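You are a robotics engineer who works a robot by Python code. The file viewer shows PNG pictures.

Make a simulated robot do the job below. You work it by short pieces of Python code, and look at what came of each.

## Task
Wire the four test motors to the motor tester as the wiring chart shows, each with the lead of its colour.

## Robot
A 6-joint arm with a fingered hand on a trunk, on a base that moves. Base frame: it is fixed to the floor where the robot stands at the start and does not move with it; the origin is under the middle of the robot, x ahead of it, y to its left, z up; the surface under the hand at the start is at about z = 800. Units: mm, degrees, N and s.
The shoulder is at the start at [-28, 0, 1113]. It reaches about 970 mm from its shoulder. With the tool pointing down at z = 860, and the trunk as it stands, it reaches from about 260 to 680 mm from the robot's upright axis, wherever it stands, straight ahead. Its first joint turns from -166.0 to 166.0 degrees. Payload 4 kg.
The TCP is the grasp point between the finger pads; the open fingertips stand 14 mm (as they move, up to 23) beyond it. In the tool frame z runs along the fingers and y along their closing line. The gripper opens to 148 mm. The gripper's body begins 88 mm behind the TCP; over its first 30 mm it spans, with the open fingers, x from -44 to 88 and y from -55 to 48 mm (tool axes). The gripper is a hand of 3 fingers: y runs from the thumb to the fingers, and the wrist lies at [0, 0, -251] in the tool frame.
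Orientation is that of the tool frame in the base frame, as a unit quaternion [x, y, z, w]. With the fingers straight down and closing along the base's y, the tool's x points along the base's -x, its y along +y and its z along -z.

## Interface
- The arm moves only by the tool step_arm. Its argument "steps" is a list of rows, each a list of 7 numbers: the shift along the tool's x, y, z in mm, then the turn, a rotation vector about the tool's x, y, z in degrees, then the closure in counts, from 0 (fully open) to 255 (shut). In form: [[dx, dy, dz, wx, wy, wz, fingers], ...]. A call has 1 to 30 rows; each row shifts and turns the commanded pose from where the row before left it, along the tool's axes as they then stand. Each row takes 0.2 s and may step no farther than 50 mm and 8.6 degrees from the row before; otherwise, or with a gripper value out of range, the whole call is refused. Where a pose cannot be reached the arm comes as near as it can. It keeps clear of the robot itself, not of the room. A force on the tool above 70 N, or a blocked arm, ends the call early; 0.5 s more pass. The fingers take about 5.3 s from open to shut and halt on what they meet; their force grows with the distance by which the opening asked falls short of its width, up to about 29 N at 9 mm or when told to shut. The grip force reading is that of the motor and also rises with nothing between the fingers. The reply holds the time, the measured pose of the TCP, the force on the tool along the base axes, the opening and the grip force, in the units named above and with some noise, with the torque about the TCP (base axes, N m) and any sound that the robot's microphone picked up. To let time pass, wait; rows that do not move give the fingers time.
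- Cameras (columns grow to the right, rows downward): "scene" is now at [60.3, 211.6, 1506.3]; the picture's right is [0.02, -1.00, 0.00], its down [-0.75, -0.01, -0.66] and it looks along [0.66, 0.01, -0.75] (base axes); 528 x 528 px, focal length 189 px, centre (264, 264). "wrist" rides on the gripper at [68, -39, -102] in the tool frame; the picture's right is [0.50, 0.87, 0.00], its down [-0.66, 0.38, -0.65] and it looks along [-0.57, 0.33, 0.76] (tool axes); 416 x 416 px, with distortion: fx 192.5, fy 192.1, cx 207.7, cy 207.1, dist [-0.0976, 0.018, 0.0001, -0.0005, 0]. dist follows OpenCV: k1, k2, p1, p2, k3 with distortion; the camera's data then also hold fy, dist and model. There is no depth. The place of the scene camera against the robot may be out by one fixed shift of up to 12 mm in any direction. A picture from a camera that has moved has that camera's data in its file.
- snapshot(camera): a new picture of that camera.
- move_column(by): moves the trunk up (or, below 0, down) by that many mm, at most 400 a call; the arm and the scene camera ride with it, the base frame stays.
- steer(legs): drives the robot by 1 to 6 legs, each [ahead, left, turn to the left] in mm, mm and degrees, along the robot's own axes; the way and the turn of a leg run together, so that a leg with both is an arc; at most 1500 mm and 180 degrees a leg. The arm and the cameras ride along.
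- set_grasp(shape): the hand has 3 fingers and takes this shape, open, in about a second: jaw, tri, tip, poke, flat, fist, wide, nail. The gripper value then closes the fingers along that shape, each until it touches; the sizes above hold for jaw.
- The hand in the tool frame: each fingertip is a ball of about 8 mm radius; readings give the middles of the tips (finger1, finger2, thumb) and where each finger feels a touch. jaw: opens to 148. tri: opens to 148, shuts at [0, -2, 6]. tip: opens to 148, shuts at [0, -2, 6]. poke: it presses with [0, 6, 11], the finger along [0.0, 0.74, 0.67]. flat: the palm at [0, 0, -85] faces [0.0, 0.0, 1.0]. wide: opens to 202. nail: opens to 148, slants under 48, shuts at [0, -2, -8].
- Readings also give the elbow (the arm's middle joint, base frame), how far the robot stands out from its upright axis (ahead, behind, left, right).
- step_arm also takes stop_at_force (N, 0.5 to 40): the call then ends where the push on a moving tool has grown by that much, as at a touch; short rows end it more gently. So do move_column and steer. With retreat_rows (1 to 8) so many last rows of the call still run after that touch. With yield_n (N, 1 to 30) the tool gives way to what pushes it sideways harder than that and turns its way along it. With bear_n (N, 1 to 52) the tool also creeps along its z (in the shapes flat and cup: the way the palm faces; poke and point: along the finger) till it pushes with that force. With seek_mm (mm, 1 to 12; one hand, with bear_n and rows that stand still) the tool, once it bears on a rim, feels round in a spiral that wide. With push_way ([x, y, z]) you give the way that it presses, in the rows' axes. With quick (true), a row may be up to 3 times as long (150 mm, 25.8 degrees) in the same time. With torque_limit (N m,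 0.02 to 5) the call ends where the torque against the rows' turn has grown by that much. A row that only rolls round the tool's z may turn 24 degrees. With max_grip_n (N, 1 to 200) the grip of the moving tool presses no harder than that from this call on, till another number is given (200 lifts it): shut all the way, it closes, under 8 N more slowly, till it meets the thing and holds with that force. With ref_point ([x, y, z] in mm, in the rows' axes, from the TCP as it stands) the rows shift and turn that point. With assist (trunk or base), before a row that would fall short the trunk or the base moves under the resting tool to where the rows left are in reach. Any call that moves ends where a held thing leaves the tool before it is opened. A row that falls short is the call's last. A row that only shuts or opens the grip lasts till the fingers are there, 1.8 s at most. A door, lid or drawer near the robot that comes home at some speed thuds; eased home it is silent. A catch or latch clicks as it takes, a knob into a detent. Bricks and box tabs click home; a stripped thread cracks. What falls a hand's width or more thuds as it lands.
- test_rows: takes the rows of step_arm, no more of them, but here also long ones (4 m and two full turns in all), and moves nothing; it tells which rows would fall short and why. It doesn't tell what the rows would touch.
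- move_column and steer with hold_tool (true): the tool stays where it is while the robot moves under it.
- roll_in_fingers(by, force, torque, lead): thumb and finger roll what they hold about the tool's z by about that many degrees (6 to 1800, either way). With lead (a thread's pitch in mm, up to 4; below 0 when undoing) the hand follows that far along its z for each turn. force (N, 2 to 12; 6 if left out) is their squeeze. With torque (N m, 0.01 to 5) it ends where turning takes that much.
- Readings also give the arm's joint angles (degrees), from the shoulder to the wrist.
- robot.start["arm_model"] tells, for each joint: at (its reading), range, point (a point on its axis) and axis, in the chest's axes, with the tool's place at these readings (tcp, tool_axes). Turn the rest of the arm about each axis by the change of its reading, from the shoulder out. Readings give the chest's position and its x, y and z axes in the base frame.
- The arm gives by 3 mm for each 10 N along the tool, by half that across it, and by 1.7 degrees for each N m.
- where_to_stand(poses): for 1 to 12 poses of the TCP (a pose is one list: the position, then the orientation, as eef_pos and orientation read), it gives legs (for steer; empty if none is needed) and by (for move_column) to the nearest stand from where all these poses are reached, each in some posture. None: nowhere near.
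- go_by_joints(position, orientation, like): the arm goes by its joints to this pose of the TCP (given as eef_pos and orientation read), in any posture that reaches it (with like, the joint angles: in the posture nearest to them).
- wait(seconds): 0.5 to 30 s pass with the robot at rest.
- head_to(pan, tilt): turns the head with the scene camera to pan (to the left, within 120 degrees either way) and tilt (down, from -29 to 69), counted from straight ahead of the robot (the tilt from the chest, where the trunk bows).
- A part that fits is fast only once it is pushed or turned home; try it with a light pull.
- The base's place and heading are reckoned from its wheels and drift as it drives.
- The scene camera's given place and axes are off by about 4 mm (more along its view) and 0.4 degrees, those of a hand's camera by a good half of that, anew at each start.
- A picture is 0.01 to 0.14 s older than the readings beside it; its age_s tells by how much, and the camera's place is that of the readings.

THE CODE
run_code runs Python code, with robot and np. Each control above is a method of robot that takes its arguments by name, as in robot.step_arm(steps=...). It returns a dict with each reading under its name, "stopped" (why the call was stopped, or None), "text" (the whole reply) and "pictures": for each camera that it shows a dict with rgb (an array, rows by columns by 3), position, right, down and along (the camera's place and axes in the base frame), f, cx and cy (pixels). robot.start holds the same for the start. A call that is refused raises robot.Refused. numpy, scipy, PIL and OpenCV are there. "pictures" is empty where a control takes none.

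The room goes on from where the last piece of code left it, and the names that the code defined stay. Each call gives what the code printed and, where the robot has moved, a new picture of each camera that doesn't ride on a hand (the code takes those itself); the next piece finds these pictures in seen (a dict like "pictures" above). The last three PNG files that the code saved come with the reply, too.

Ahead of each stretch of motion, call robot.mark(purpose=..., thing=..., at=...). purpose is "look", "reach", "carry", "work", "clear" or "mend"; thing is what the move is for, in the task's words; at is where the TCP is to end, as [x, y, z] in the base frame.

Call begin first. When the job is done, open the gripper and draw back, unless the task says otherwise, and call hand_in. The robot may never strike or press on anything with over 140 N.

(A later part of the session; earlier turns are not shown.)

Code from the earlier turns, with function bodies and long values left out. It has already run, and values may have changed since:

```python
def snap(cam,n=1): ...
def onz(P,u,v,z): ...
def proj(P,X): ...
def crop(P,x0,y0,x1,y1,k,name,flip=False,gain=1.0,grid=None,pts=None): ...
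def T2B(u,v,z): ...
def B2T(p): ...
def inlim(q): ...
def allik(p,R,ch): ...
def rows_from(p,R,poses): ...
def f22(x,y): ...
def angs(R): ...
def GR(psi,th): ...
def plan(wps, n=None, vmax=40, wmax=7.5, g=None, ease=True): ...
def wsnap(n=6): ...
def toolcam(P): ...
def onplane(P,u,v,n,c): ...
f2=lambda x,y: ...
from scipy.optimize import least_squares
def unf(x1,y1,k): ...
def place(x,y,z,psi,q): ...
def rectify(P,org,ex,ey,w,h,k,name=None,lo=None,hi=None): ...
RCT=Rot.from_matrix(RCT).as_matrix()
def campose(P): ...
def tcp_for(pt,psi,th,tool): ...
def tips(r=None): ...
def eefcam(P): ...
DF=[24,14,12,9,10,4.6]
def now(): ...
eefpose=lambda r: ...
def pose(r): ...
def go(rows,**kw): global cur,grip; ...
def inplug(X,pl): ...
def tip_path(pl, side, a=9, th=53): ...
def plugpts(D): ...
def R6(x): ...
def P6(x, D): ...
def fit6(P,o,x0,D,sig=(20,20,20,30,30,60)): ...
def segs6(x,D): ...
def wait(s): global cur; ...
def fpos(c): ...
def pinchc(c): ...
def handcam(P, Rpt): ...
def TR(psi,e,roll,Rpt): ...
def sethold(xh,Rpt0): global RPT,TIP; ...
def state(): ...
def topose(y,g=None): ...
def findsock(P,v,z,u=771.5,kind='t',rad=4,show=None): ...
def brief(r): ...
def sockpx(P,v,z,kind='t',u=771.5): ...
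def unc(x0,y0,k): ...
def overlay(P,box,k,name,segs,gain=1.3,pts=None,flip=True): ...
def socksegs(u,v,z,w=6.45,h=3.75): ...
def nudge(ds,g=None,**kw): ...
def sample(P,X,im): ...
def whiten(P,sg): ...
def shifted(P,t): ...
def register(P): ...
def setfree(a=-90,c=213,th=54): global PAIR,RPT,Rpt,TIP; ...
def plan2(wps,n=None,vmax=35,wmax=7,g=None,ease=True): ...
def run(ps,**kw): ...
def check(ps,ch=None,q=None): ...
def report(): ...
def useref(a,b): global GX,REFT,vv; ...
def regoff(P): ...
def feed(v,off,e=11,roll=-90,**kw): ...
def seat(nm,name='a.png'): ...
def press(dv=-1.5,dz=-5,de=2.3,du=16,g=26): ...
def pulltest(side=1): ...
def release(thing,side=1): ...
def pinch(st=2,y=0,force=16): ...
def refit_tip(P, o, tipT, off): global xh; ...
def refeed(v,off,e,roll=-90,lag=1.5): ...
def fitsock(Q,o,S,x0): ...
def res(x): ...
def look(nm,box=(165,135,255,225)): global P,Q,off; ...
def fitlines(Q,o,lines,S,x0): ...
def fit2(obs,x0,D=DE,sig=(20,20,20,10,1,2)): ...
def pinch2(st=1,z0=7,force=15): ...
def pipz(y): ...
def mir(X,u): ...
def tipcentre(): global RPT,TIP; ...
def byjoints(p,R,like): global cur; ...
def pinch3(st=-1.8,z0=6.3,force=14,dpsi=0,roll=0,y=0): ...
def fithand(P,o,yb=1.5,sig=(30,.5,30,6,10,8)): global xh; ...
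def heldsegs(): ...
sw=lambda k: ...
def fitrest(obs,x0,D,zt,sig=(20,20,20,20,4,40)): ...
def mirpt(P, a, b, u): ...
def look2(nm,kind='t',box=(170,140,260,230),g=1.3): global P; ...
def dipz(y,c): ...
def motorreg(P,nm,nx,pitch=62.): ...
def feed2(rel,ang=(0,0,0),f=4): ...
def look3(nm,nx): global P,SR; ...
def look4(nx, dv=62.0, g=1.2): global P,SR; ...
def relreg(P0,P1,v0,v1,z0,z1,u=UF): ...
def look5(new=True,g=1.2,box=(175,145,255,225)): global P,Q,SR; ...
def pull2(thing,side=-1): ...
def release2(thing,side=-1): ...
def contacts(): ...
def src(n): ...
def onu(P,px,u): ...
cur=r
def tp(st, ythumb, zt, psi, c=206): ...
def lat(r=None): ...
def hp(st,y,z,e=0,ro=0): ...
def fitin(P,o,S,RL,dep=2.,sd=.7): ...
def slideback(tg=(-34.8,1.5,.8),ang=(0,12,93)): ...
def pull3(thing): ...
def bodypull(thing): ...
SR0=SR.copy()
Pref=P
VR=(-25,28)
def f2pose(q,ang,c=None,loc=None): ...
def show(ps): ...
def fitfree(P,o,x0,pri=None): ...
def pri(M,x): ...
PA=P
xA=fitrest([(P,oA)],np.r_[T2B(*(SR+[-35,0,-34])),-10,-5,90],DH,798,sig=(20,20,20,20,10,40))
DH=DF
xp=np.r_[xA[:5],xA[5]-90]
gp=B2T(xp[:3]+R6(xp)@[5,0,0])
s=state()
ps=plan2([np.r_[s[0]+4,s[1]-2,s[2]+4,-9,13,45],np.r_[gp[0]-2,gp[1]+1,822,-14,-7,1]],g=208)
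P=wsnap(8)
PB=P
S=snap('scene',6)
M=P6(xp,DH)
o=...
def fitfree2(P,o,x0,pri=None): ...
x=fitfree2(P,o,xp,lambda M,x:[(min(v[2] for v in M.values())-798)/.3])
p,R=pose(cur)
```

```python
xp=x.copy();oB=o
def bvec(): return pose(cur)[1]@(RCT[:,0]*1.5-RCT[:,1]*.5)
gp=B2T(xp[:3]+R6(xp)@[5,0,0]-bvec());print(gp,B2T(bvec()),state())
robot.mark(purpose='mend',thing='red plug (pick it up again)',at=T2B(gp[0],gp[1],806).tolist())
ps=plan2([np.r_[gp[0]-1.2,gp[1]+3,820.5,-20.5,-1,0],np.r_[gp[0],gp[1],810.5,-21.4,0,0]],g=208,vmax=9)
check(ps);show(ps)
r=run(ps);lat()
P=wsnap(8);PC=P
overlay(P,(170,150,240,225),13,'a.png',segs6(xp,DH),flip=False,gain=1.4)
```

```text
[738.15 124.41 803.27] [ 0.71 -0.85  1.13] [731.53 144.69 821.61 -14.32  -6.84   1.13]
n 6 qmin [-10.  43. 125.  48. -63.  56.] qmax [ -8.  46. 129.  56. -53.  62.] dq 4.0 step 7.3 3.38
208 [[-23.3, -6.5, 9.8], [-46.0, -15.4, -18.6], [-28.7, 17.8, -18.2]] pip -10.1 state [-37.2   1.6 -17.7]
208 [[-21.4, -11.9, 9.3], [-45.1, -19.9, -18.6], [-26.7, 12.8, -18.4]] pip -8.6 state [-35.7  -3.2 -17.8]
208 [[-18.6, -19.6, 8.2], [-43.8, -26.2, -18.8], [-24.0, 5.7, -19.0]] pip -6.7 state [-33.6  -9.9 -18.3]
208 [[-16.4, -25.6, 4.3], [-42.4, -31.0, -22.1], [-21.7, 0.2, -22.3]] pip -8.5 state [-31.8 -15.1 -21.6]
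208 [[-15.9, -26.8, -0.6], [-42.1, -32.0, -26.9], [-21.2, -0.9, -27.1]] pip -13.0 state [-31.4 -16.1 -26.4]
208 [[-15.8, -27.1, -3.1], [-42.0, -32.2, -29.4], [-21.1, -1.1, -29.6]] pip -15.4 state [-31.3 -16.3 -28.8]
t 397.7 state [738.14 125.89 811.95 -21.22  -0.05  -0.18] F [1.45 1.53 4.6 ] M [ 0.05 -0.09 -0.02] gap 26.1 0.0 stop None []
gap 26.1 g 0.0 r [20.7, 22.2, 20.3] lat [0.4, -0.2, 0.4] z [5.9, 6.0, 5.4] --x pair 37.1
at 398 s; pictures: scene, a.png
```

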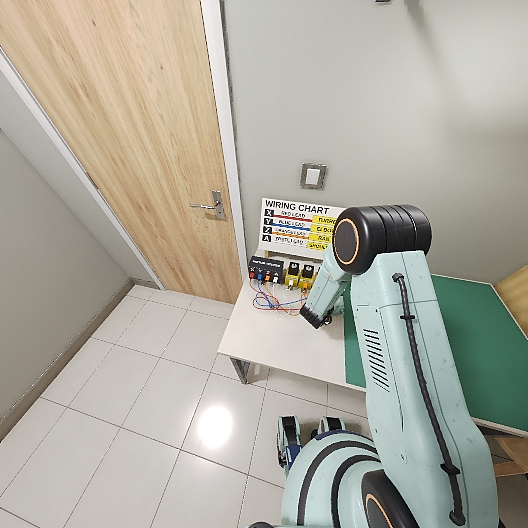

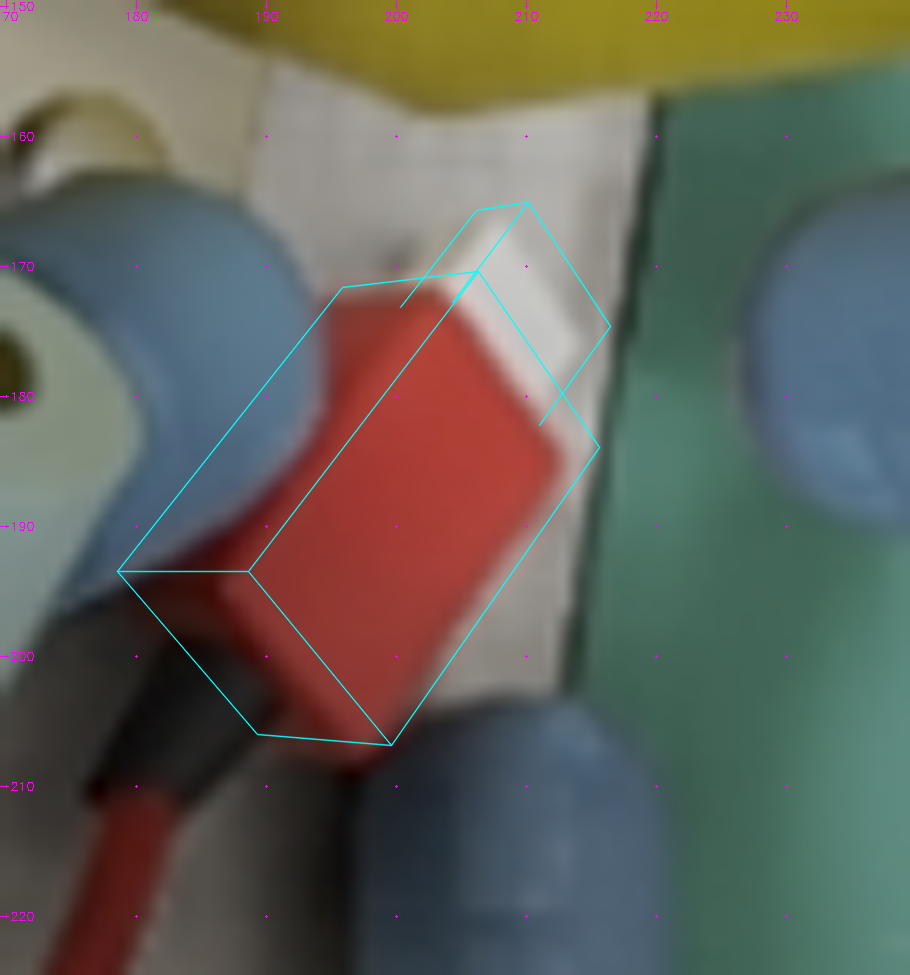

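```python
p,R=pose(cur);print(cur['touch'],[B2T(p+R@t).round(1) for t in cur['touch'] if t],[B2T(t).round(1) for t in tips()])
o={'tRL':(186.3,194.6),'tFL':(203.7,171.2),'tFR':(213.4,184.6),'tRR':(197.5,208.3),'mL':(207.8,165.8),'mR':(214.3,175.5),'rel':(179.8,211.5)}
x=fitfree2(P,o,xp,lambda M,x:[(min(v[2] for v in M.values())-798)/.3])
x=fitfree2(P,o,xp)
crop(P,100,110,300,300,5,'b.png',flip=False,grid=20,gain=1.6)
for px in [(198,185),(201,162),(179,165)]: print(B2T(onz(PB,*px,800)))
print(B2T(onz(PA,216,172,800)),B2T(onz(PA,218,151.5,800)),B2T(onz(PA,244,150.5,800)))
```

```text
[None, None, [-5.4, -22.2, 14.8]] [array([749.8, 137.9, 801. ])] [array([752.5, 116.1, 835.7]), array([726.6, 110.3, 810.2]), array([747.1, 141.3, 811.3])]
rear [733.43 128.5  804.99] [-21.41   1.94  -2.02] maxres 0.5370981394916043 sd [0.23 0.46 0.61 0.7  0.98 1.76]
lowest 797.9 tip [760.96 110.34 803.87]
tips in plug [[22.8, -1.4, 32.5], [5.3, -19.6, 5.7], [5.3, 17.5, 8.1]]
rear [733.62 127.07 803.31] [-20.91   1.06  -2.44] maxres 0.4674930841809726 sd [0.55 1.46 1.81 0.89 1.35 1.86]
lowest 796.6 tip [761.32 109.14 802.7 ]
tips in plug [[22.3, -0.8, 33.9], [4.2, -18.6, 7.2], [4.6, 18.4, 9.9]]
[749.   125.26 800.  ]
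[770.5  126.47 800.  ]
[757.39 149.38 800.  ]
[748.5  151.66 800.  ] [768.76 152.38 800.  ] [768.77 129.15 800.  ]
at 398 s; pictures: b.png
```

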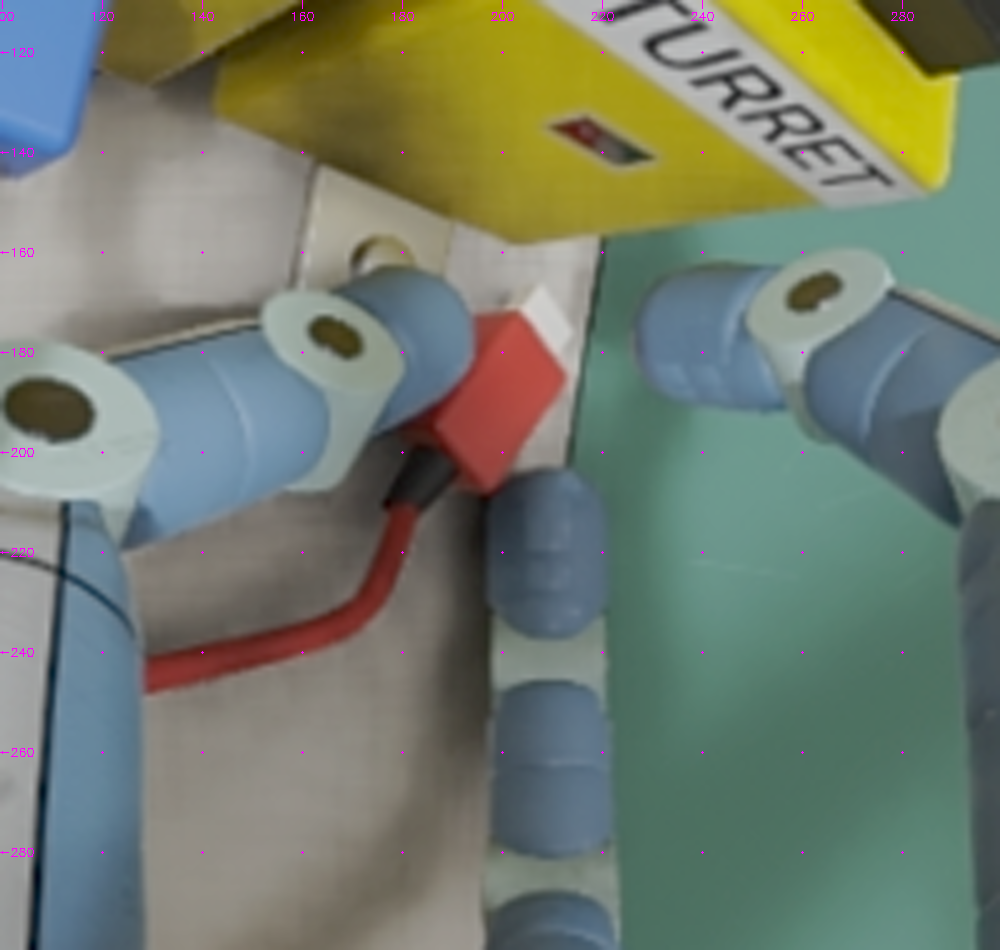

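```python
s=state()
ps=[topose(s+np.array(d),g) for d,g in [((-1,.3,2.2,1,-.5,0),208),((-3.8,1.6,2.0,4,-2,-1),208),((-4.2,1.8,.5,4.5,-2,-1),208),((-4.2,1.8,-.8,4.5,-2,-1),208)]]
r=run(ps);lat()
P=wsnap(8);PC2=P
overlay(P,(170,150,240,225),13,'a.png',segs6(np.r_[T2B(733.5,128,804.3),-21.3,1.2,-2],DH),flip=False,gain=1.4)
p,R=pose(cur);print([B2T(p+R@t).round(1) for t in cur.get('touch') or [] if t],[B2T(t).round(1) for t in tips()])
```

```text
t 398.8 state [733.47 127.56 810.34 -16.68  -2.2   -1.02] F [-0.41  0.5   1.7 ] M [0.04 0.03 0.05] gap 27.2 0.1 stop None []
gap 27.2 g 0.1 r [20.7, 22.2, 21.3] lat [0.4, -0.2, 0.1] z [5.9, 6.0, 6.1] --x pair 37.8
[array([747.5, 141.1, 802.1])] [array([747.9, 119.7, 834.8]), array([723.3, 111.1, 808.8]), array([741.7, 144.1, 808.4])]
at 399 s; pictures: scene, a.png
```

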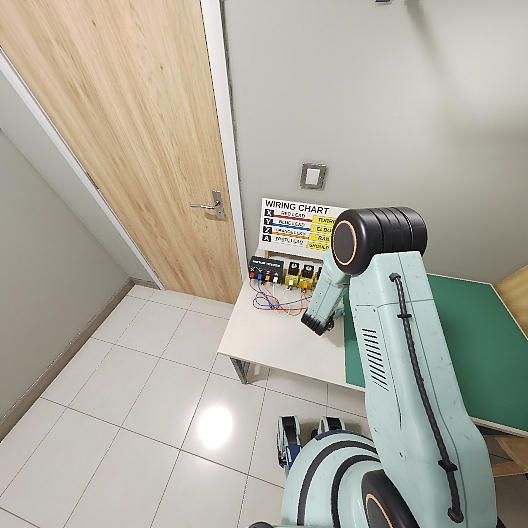

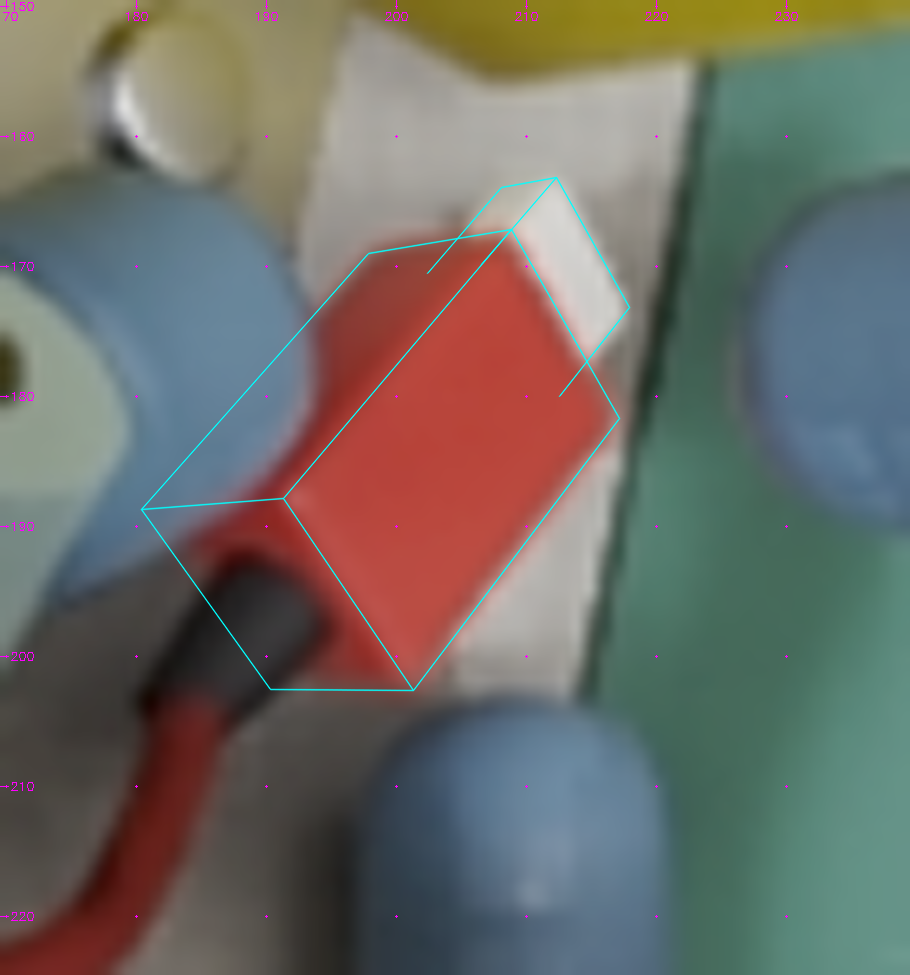

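```python
s=state();ex=np.array([.836,-.549,0]);ey=np.array([.549,.836,0]);ez=np.array([0,0,1.])
ps=[topose(s+np.r_[d,0,0,0],g) for d,g in [(-3*ey+.8*ex-.6*ez,208),(-4*ey+1.8*ex-1.8*ez,216),(-4*ey+2*ex-2.6*ez,221),(-4*ey+2*ex-3*ez,255),(-4*ey+2*ex-3*ez,255)]]
r=run(ps,max_grip_n=7);lat()
P=wsnap(8);PD=P
crop(P,175,155,235,222,14,'a.png',flip=False,grid=5,gain=1.6)
p,R=pose(cur);print(cur.get('touch'),[B2T(p+R@t).round(1) for t in cur.get('touch') or [] if t],[B2T(t).round(1) for t in tips()])
```

```text
t 400.7 state [732.1  122.29 807.2  -16.57  -2.16  -1.1 ] F [-0.26  1.18  0.1 ] M [-0.03  0.01  0.02] gap 17.1 7.3 stop None []
gap 17.1 g 7.3 r [7.7, 12.8, 15.8] lat [0.3, -2.3, 0.0] z [2.0, 5.4, 5.6] -xx pair 26.1
[None, [-8.4, 2.7, 5.7], [-0.8, -11.1, 5.8]] [array([730.3, 115.9, 809.8]), array([737.8, 129.7, 809.1])] [array([737.4, 119.4, 823. ]), array([728.1, 110.6, 811.3]), array([738.9, 134.2, 807.8])]
at 401 s; pictures: scene, a.png
```

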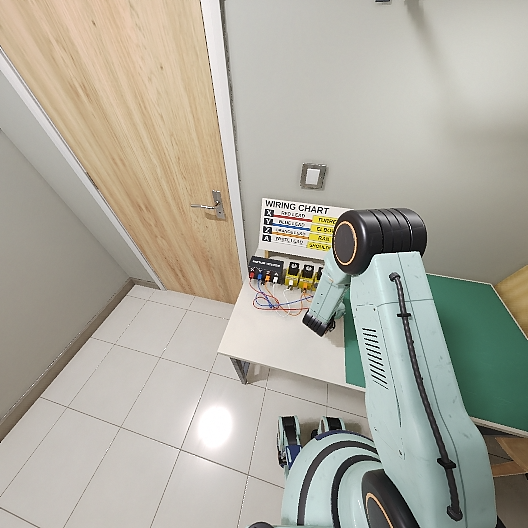

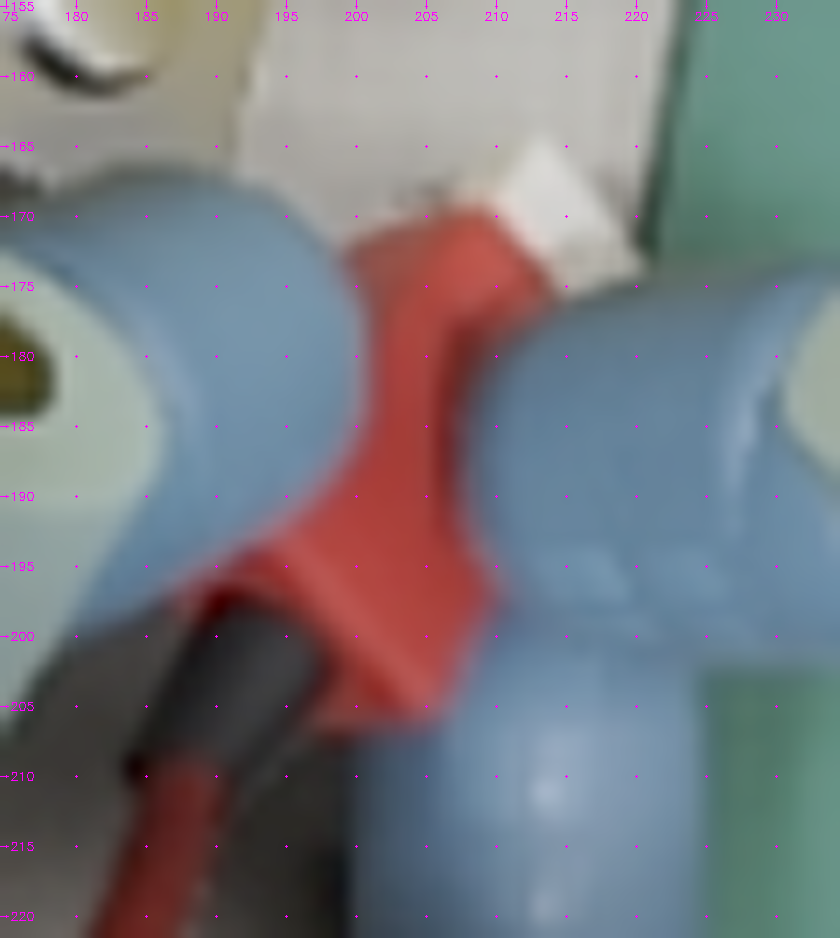

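```python
o={'tRL':(194.3,192.8),'tFL':(209.3,168.3),'bFL':(199.8,171.6),'tRR':(205.3,206.2),'mL':(213.3,164.0),'mR':(220.8,173.8),'rel':(187.5,210.5)}
x=fitfree2(P,o,xp)
fithand(P,o,yb=.5);contacts()
overlay(P,(175,155,235,222),14,'a.png',heldsegs(),flip=False,gain=1.6)
print(state())
print(SR0,VR)
```

```text
rear [729.37 121.2  804.34] [-16.08   1.11  -6.99] maxres 0.6530284814161007 sd [0.73 1.44 1.65 0.91 1.11 1.6 ]
lowest 797.1 tip [758.48 105.67 803.7 ]
tips in plug [[8.6, -0.7, 20.0], [4.8, -11.2, 6.8], [3.4, 14.9, 6.4]]
fit [-4.74  0.4  -9.55 -1.    5.23 -5.73] sd [0.42 0.43 0.69 0.49 0.61 1.2 ] maxres 0.882773552148052
tips [[6.1, -0.3, 5.0], [1.8, -12.2, -6.7], [-0.1, 13.7, -9.7]] touch [None, [1.1, -6.5, -8.1], [1.0, 9.2, -8.5]]
in plug: tips [[10.6, -2.6, 16.5], [7.5, -13.3, 3.2], [5.4, 12.8, 2.7]] touch [None, [6.9, -7.5, 2.3], [6.5, 8.2, 3.5]]
[757.15 108.4  806.24 -17.67   3.05  -6.79]
[770.7  142.88 839.88] (-25, 28)
at 401 s; pictures: a.png
```

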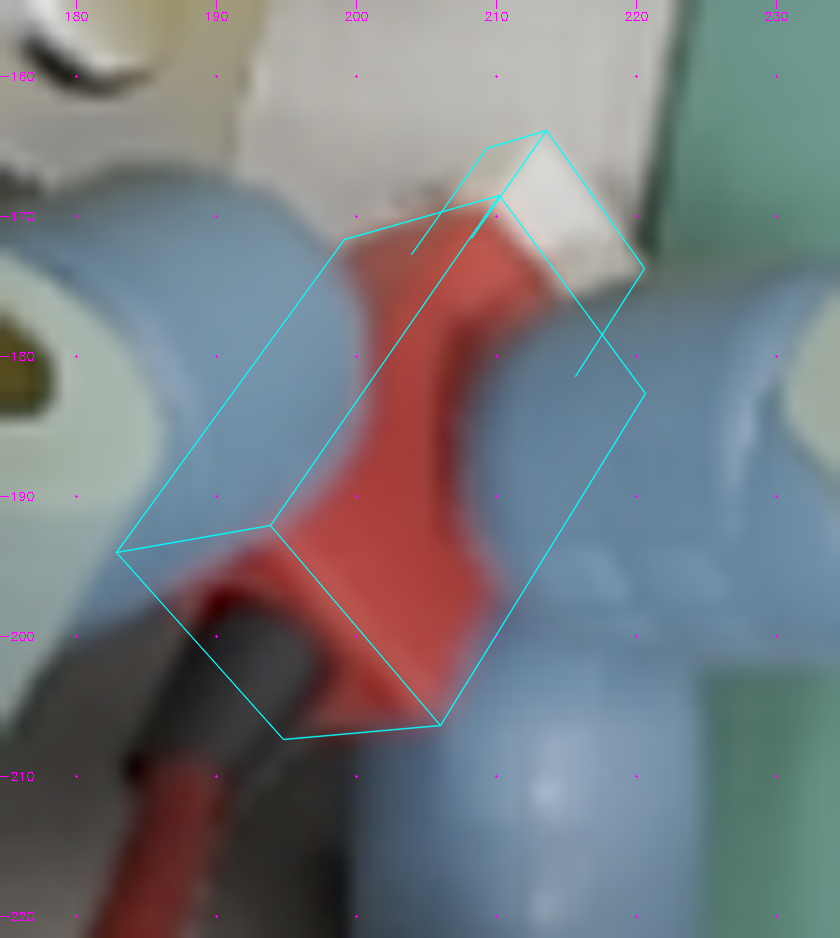

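```python
SR=np.array([770.3,141.7,839.3]);s=state()
tg=np.r_[SR+[-7,0,.5],12,0,0]
robot.mark(purpose='carry',thing='red plug to the TURRET socket',at=topose(np.r_[SR+[2,0,0],12,0,0])[0].tolist())
ps=plan2([np.r_[s[0]-1,s[1]+1.5,s[2]+9,-16,2.5,-6],tg],vmax=14,wmax=5)
check(ps)
r=run(ps);lat()
P=wsnap(8);PE=P
overlay(P,(175,145,240,222),12,'a.png',heldsegs()+socksegs(*SR),flip=False,gain=1.4)
crop(P,140,90,300,250,6,'b.png',flip=False,grid=20,gain=1.3)
```

```text
n 9 qmin [ -7.  42. 129.  -1. -68.  60.] qmax [  8.  45. 138.  47. -58.  68.] dq 7.0 step 7.9 4.51
t 402.8 state [763.82 142.52 840.01  11.88   0.18   0.17] F [-0.14 -0.17 -0.4 ] M [-0.01 -0.03 -0.03] gap 17.2 6.8 stop None []
gap 17.2 g 6.8 r [6.8, 13.9, 15.8] lat [-0.9, -0.2, 0.0] z [1.0, 5.7, 5.6] -xx pair 25.8
at 403 s; pictures: scene, a.png, b.png
```

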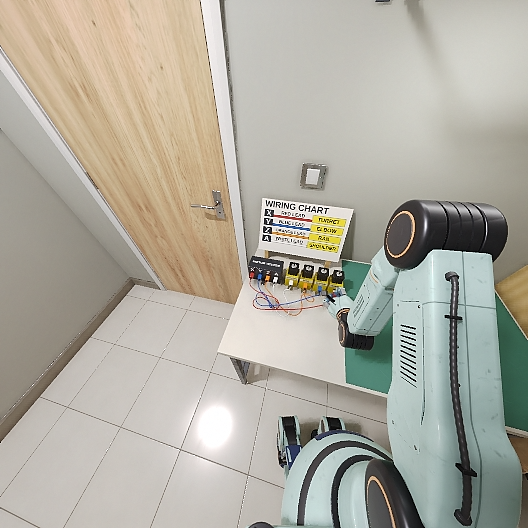

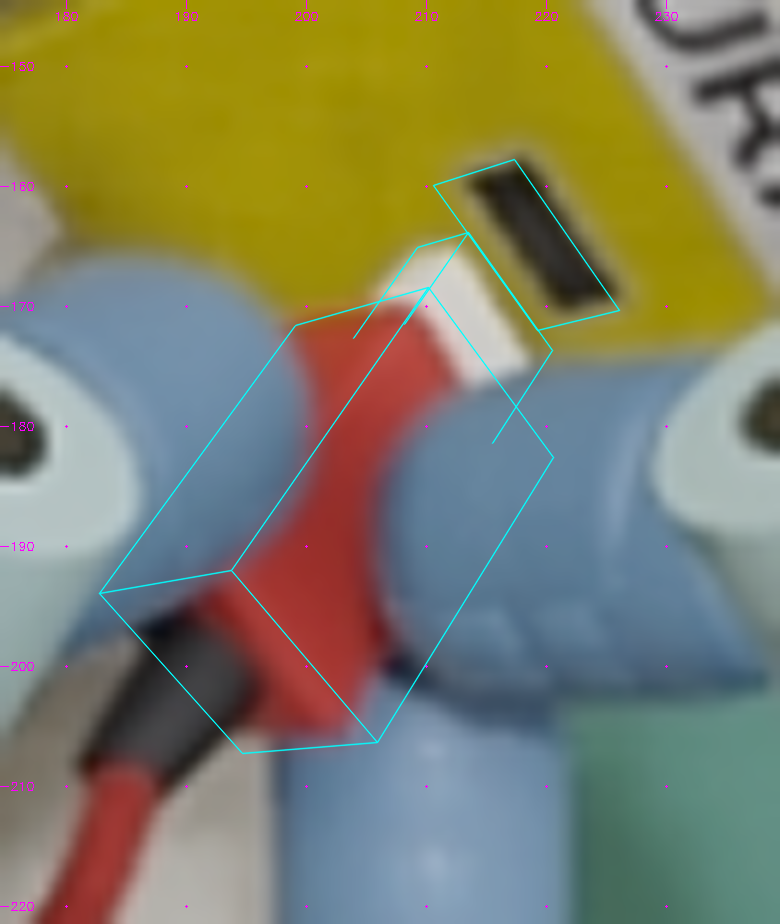

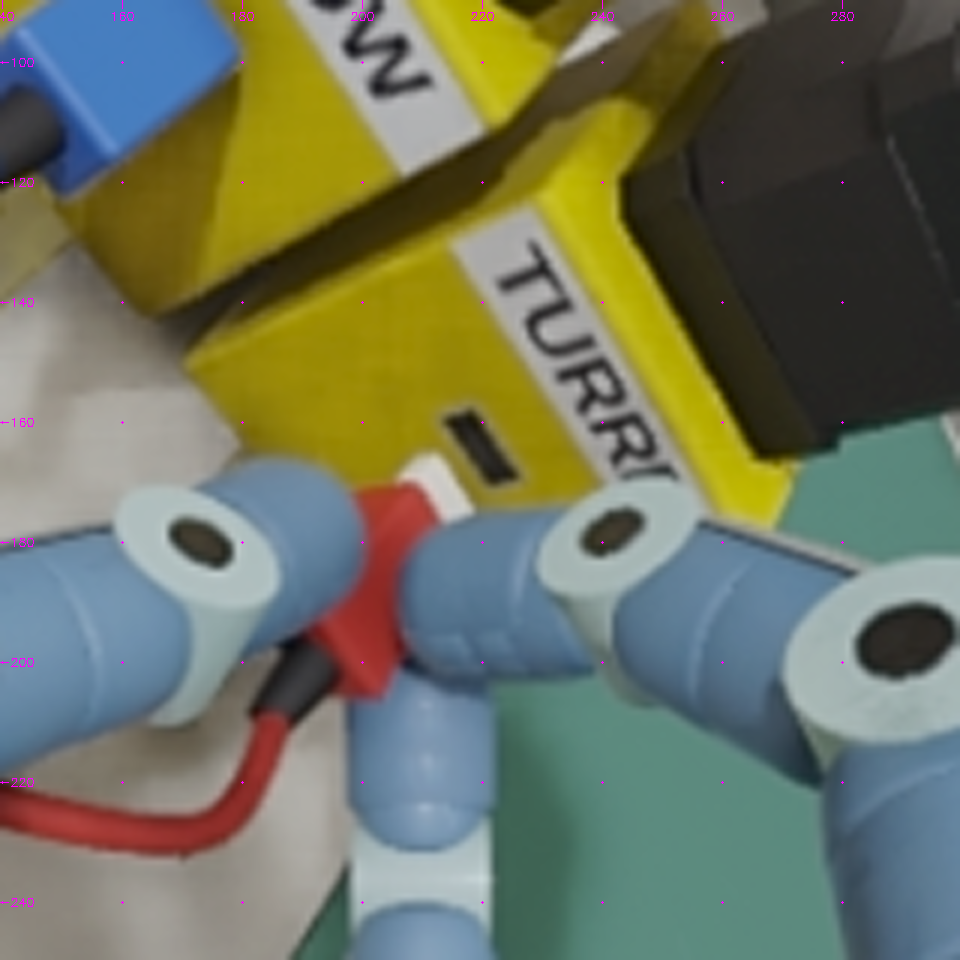

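```python
crop(P,178,152,230,215,16,'b.png',flip=False,grid=5,gain=1.5)
o={'tRL':(191.6,192.2),'tFL':(208.3,168.8),'bFL':(197.6,171.2),'tRR':(202.7,206.6),'mL':(212.1,165.0),'mR':(218.9,175.0),'rel':(184.8,209.6)}
fithand(P,o,yb=.7);contacts()
t=relreg(Pref,P,SR0[1]-10,SR0[1]+28,SR0[2]+13,SR0[2]+29,SR0[0]);print('SR via Pref',SR0-t)
for u in (768.5,769.5,770.5,771.5): print(u,findsock(P,141.7,839.3,u,kind='m'))
for nm,Q in (('A',PA),('B',PB),('C',PC),('C2',PC2),('D',PD)):
    print(nm,[np.round(findsock(Q,141.7,839.3,u,kind='m',rad=5),2).tolist() for u in (769,771)])
overlay(P,(178,152,230,215),16,'a.png',heldsegs()+socksegs(*(SR0-t)),flip=False,gain=1.4);print(state())
```

```text
fit [ -5.06   1.03 -11.55  -2.78   4.95  -3.36] sd [0.42 0.44 0.7  0.48 0.62 1.21] maxres 0.7399735326281132
tips [[4.8, 0.9, 4.9], [0.6, -12.1, -8.8], [-0.1, 13.7, -9.7]] touch [None, [0.5, -6.0, -8.6], [-1.2, 7.7, -9.9]]
in plug: tips [[9.5, -1.1, 18.3], [7.1, -13.4, 3.6], [5.2, 12.3, 4.1]] touch [None, [6.7, -7.4, 4.1], [4.5, 6.3, 3.4]]
relreg [ 1.21  0.31 -1.89] rms 0.40
SR via Pref [769.49 142.56 841.76]
768.5 (np.float64(143.2), np.float64(842.925), np.float32(0.8938039))
769.5 (np.float64(142.575), np.float64(841.925), np.float32(0.90027547))
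770.5 (np.float64(142.075), np.float64(840.925), np.float32(0.90556693))
771.5 (np.float64(141.45), np.float64(839.925), np.float32(0.91070676))
A [[140.57, 839.92, 0.94], [141.45, 837.68, 0.94]]
B [[141.32, 842.42, 0.93], [138.7, 840.42, 0.93]]
C [[141.7, 841.42, 0.92], [138.32, 838.05, 0.93]]
C2 [[141.57, 841.42, 0.93], [138.82, 839.05, 0.94]]
D [[139.7, 840.68, 0.94], [137.2, 838.55, 0.95]]
[763.65 142.32 838.12  10.08   0.08   2.69]
at 403 s; pictures: b.png, a.png
```

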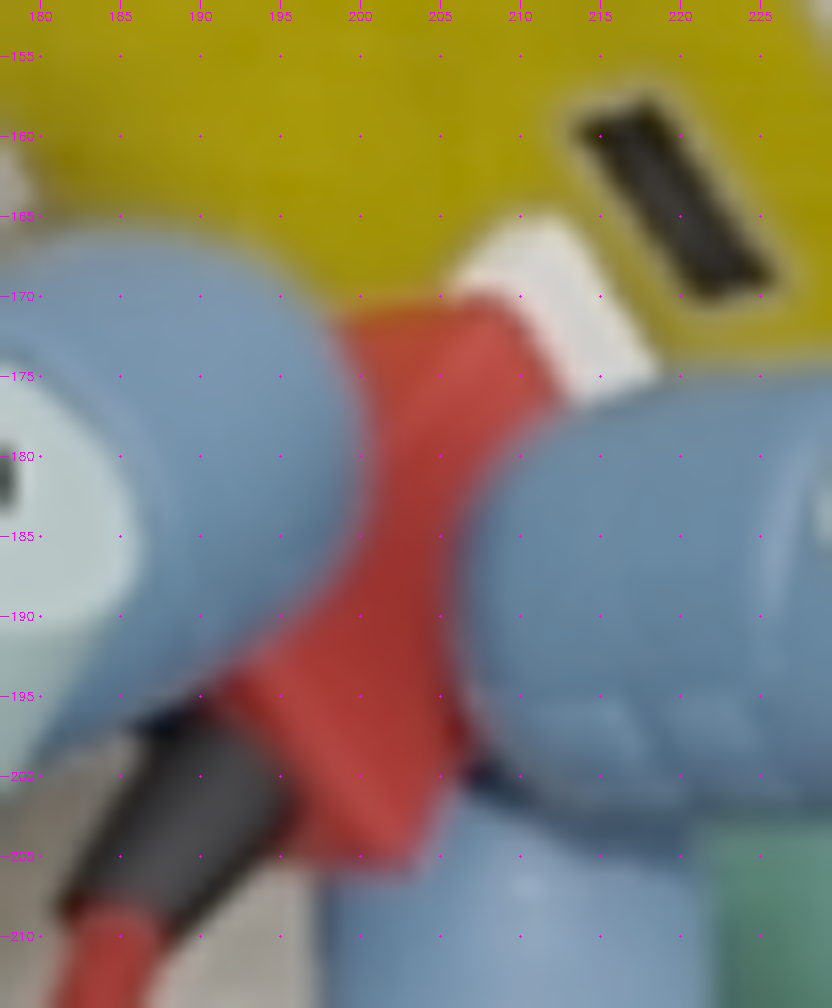

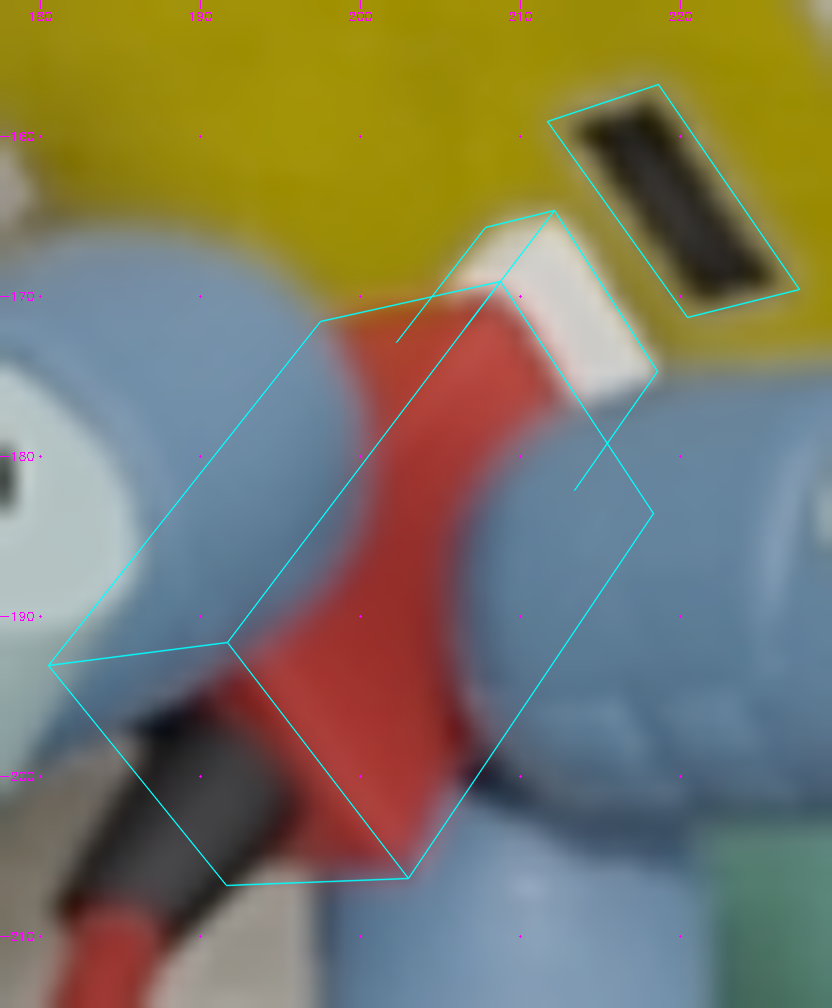

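```python
SR=np.array([769.8,142.4,841.6]);PrefOld,SR0Old=Pref,SR0;Pref=PE;SR0=SR.copy();VR=(-8,28)
r=nudge([(.8,0,1.2,.7,0,-.8),(2.4,.1,2.9,1.5,0,-1.8),(3.7,.1,3.6,1.8,0,-2.2)]);lat()
def look6(box=(178,152,230,215),g=1.4,segs=None):
    global P,SR
    P=wsnap(8)
    t=relreg(Pref,P,SR0[1]+VR[0],SR0[1]+VR[1],SR0[2]+13,SR0[2]+29,SR0[0]);SR=SR0-t
    overlay(P,box,int(1000/(box[3]-box[1])),'a.png',(heldsegs() if segs is None else segs())+socksegs(*SR),flip=False,gain=g)
    crop(P,200,155,228,183,34,'b.png',flip=False,grid=5,gain=1.2)
    print('state-SR',state()[:3]-SR,state()[3:],'tips',[(B2T(t+bvec())-SR).round(1).tolist() for t in tips()])
look6()
```

```text
t 403.7 state [768.07 142.2  842.14  11.69   0.02   0.52] F [ 0.76 -0.77 -1.  ] M [ 0.01 -0.    0.01] gap 17.2 7.3 stop None []
gap 17.2 g 7.3 r [6.8, 13.9, 15.8] lat [-0.9, -0.2, 0.0] z [1.0, 5.7, 5.6] -xx pair 25.8
relreg [-1.29  0.53 -0.08] rms 0.36
state-SR [-3.01  0.33  0.45] [11.69  0.02  0.52] tips [[-26.6, -0.8, 18.7], [-28.9, -13.0, 3.9], [-30.7, 12.7, 4.6]]
at 404 s; pictures: scene, a.png, b.png
```

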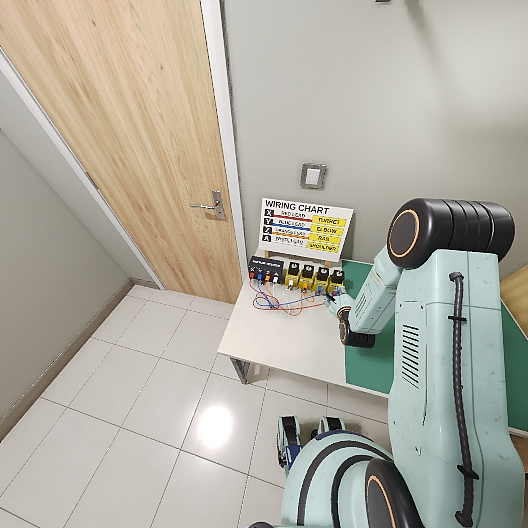

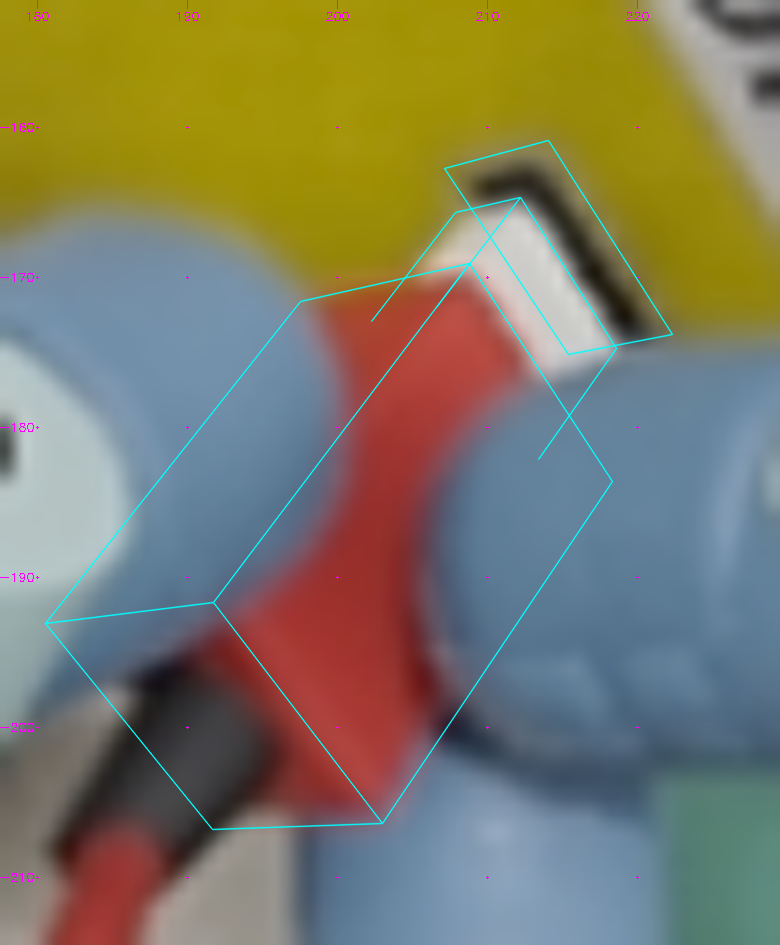

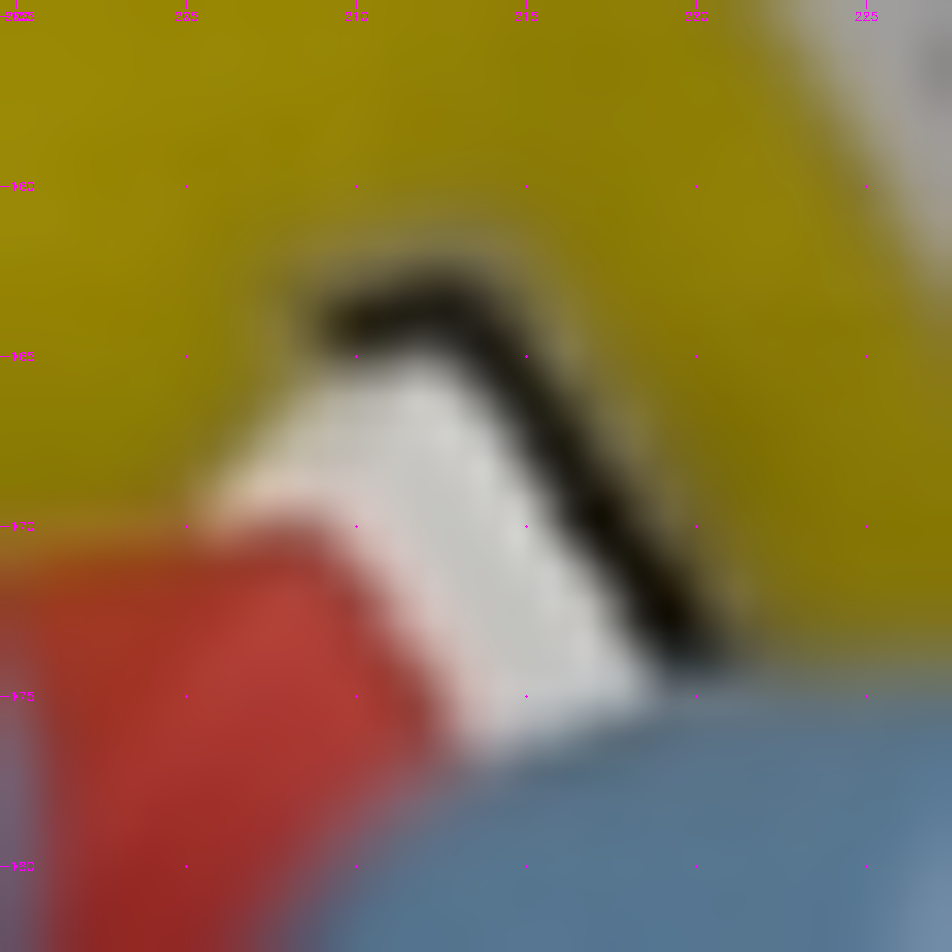

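```python
robot.mark(purpose='work',thing='red plug into the TURRET socket',at=(pose(cur)[0]+T2B(6,0,0)).tolist())
r=nudge([(1.5,-.2,-.2),(3,-.3,-.3),(4.2,-.3,-.3),(5.4,-.3,-.4),(6.5,-.3,-.6),(7.5,-.3,-.8)],stop_at_force=3.5);lat();look6()
```

```text
t 405.3 state [770.95 142.13 841.66  11.55   0.16   0.65] F [-1.31  0.58  0.3 ] M [ 0.02  0.05 -0.04] gap 17.3 6.7 stop stopped in row 5: the force on the tool changed by as much as was asked; the commanded pose now lies on the row's line, as far along as the tool got []
gap 17.3 g 6.7 r [6.8, 13.9, 15.8] lat [-0.9, -0.2, 0.0] z [1.0, 5.7, 5.6] -xx pair 25.8
relreg [-0.47  0.53  1.1 ] rms 0.55
state-SR [0.67 0.27 1.17] [11.55  0.16  0.65] tips [[-22.8, -0.9, 19.5], [-25.3, -13.0, 4.7], [-27.0, 12.7, 5.5]]
at 405 s; pictures: scene, a.png, b.png
```

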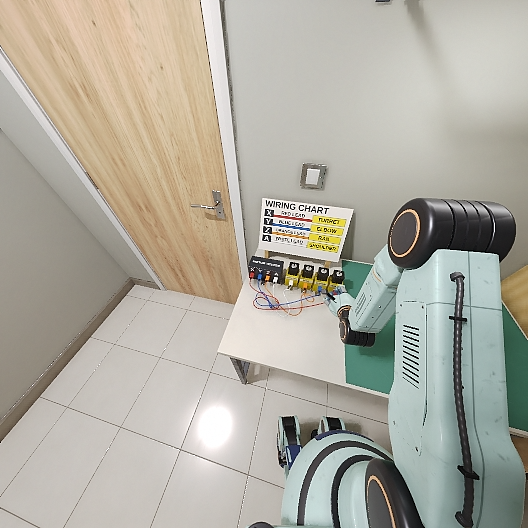

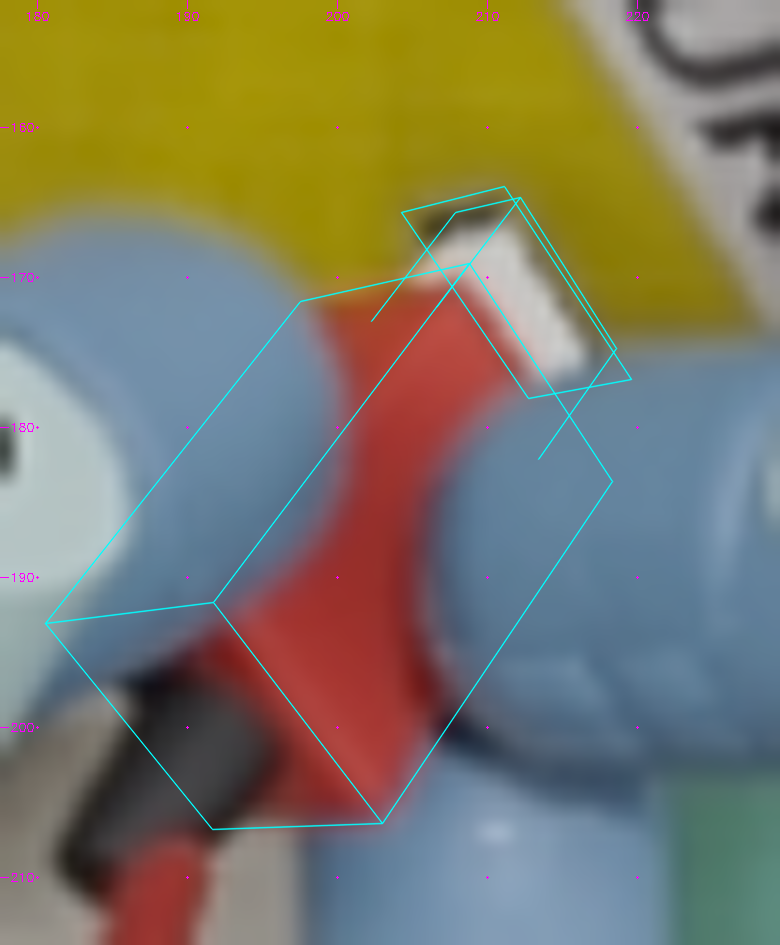

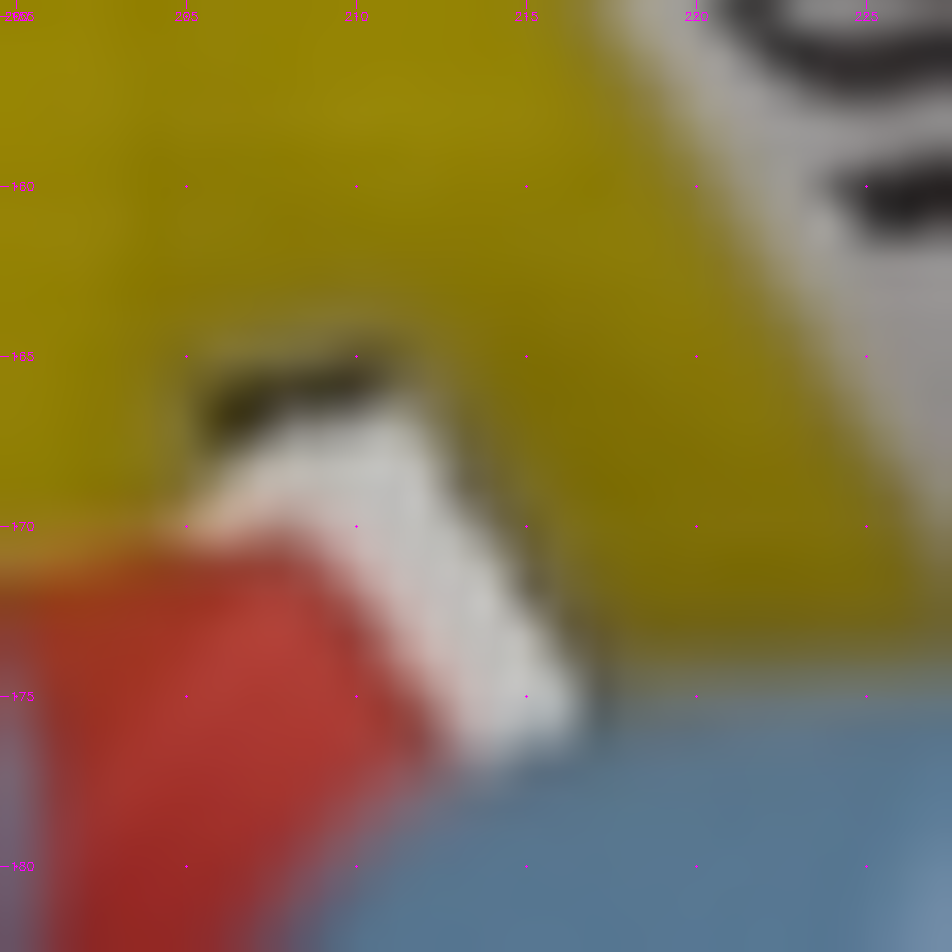

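```python
r=nudge([(.8,.3,-.4),(1.8,.5,-.7),(2.8,.5,-.9),(2.8,.5,-.9),(2.8,.5,-.9)],max_grip_n=9.5);lat();look6();print(cur.get('mean force'))
```

```text
t 406.5 state [771.42 142.16 840.01  11.47   0.17   0.59] F [-6.28  0.35  1.35] M [-0.01  0.05 -0.03] gap 16.4 9.9 stop None []
gap 16.4 g 9.9 r [4.5, 12.3, 15.3] lat [0.3, -3.7, 0.7] z [-0.1, 4.0, 5.5] xxx pair 26.4
relreg [0.42 0.38 0.48] rms 0.59
state-SR [ 2.04  0.14 -1.11] [11.47  0.17  0.59] tips [[-23.5, -2.1, 15.8], [-23.4, -13.7, 6.5], [-25.3, 12.5, 4.0]]
[-6.22, -0.96, 1.35]
at 407 s; pictures: scene, a.png, b.png
```

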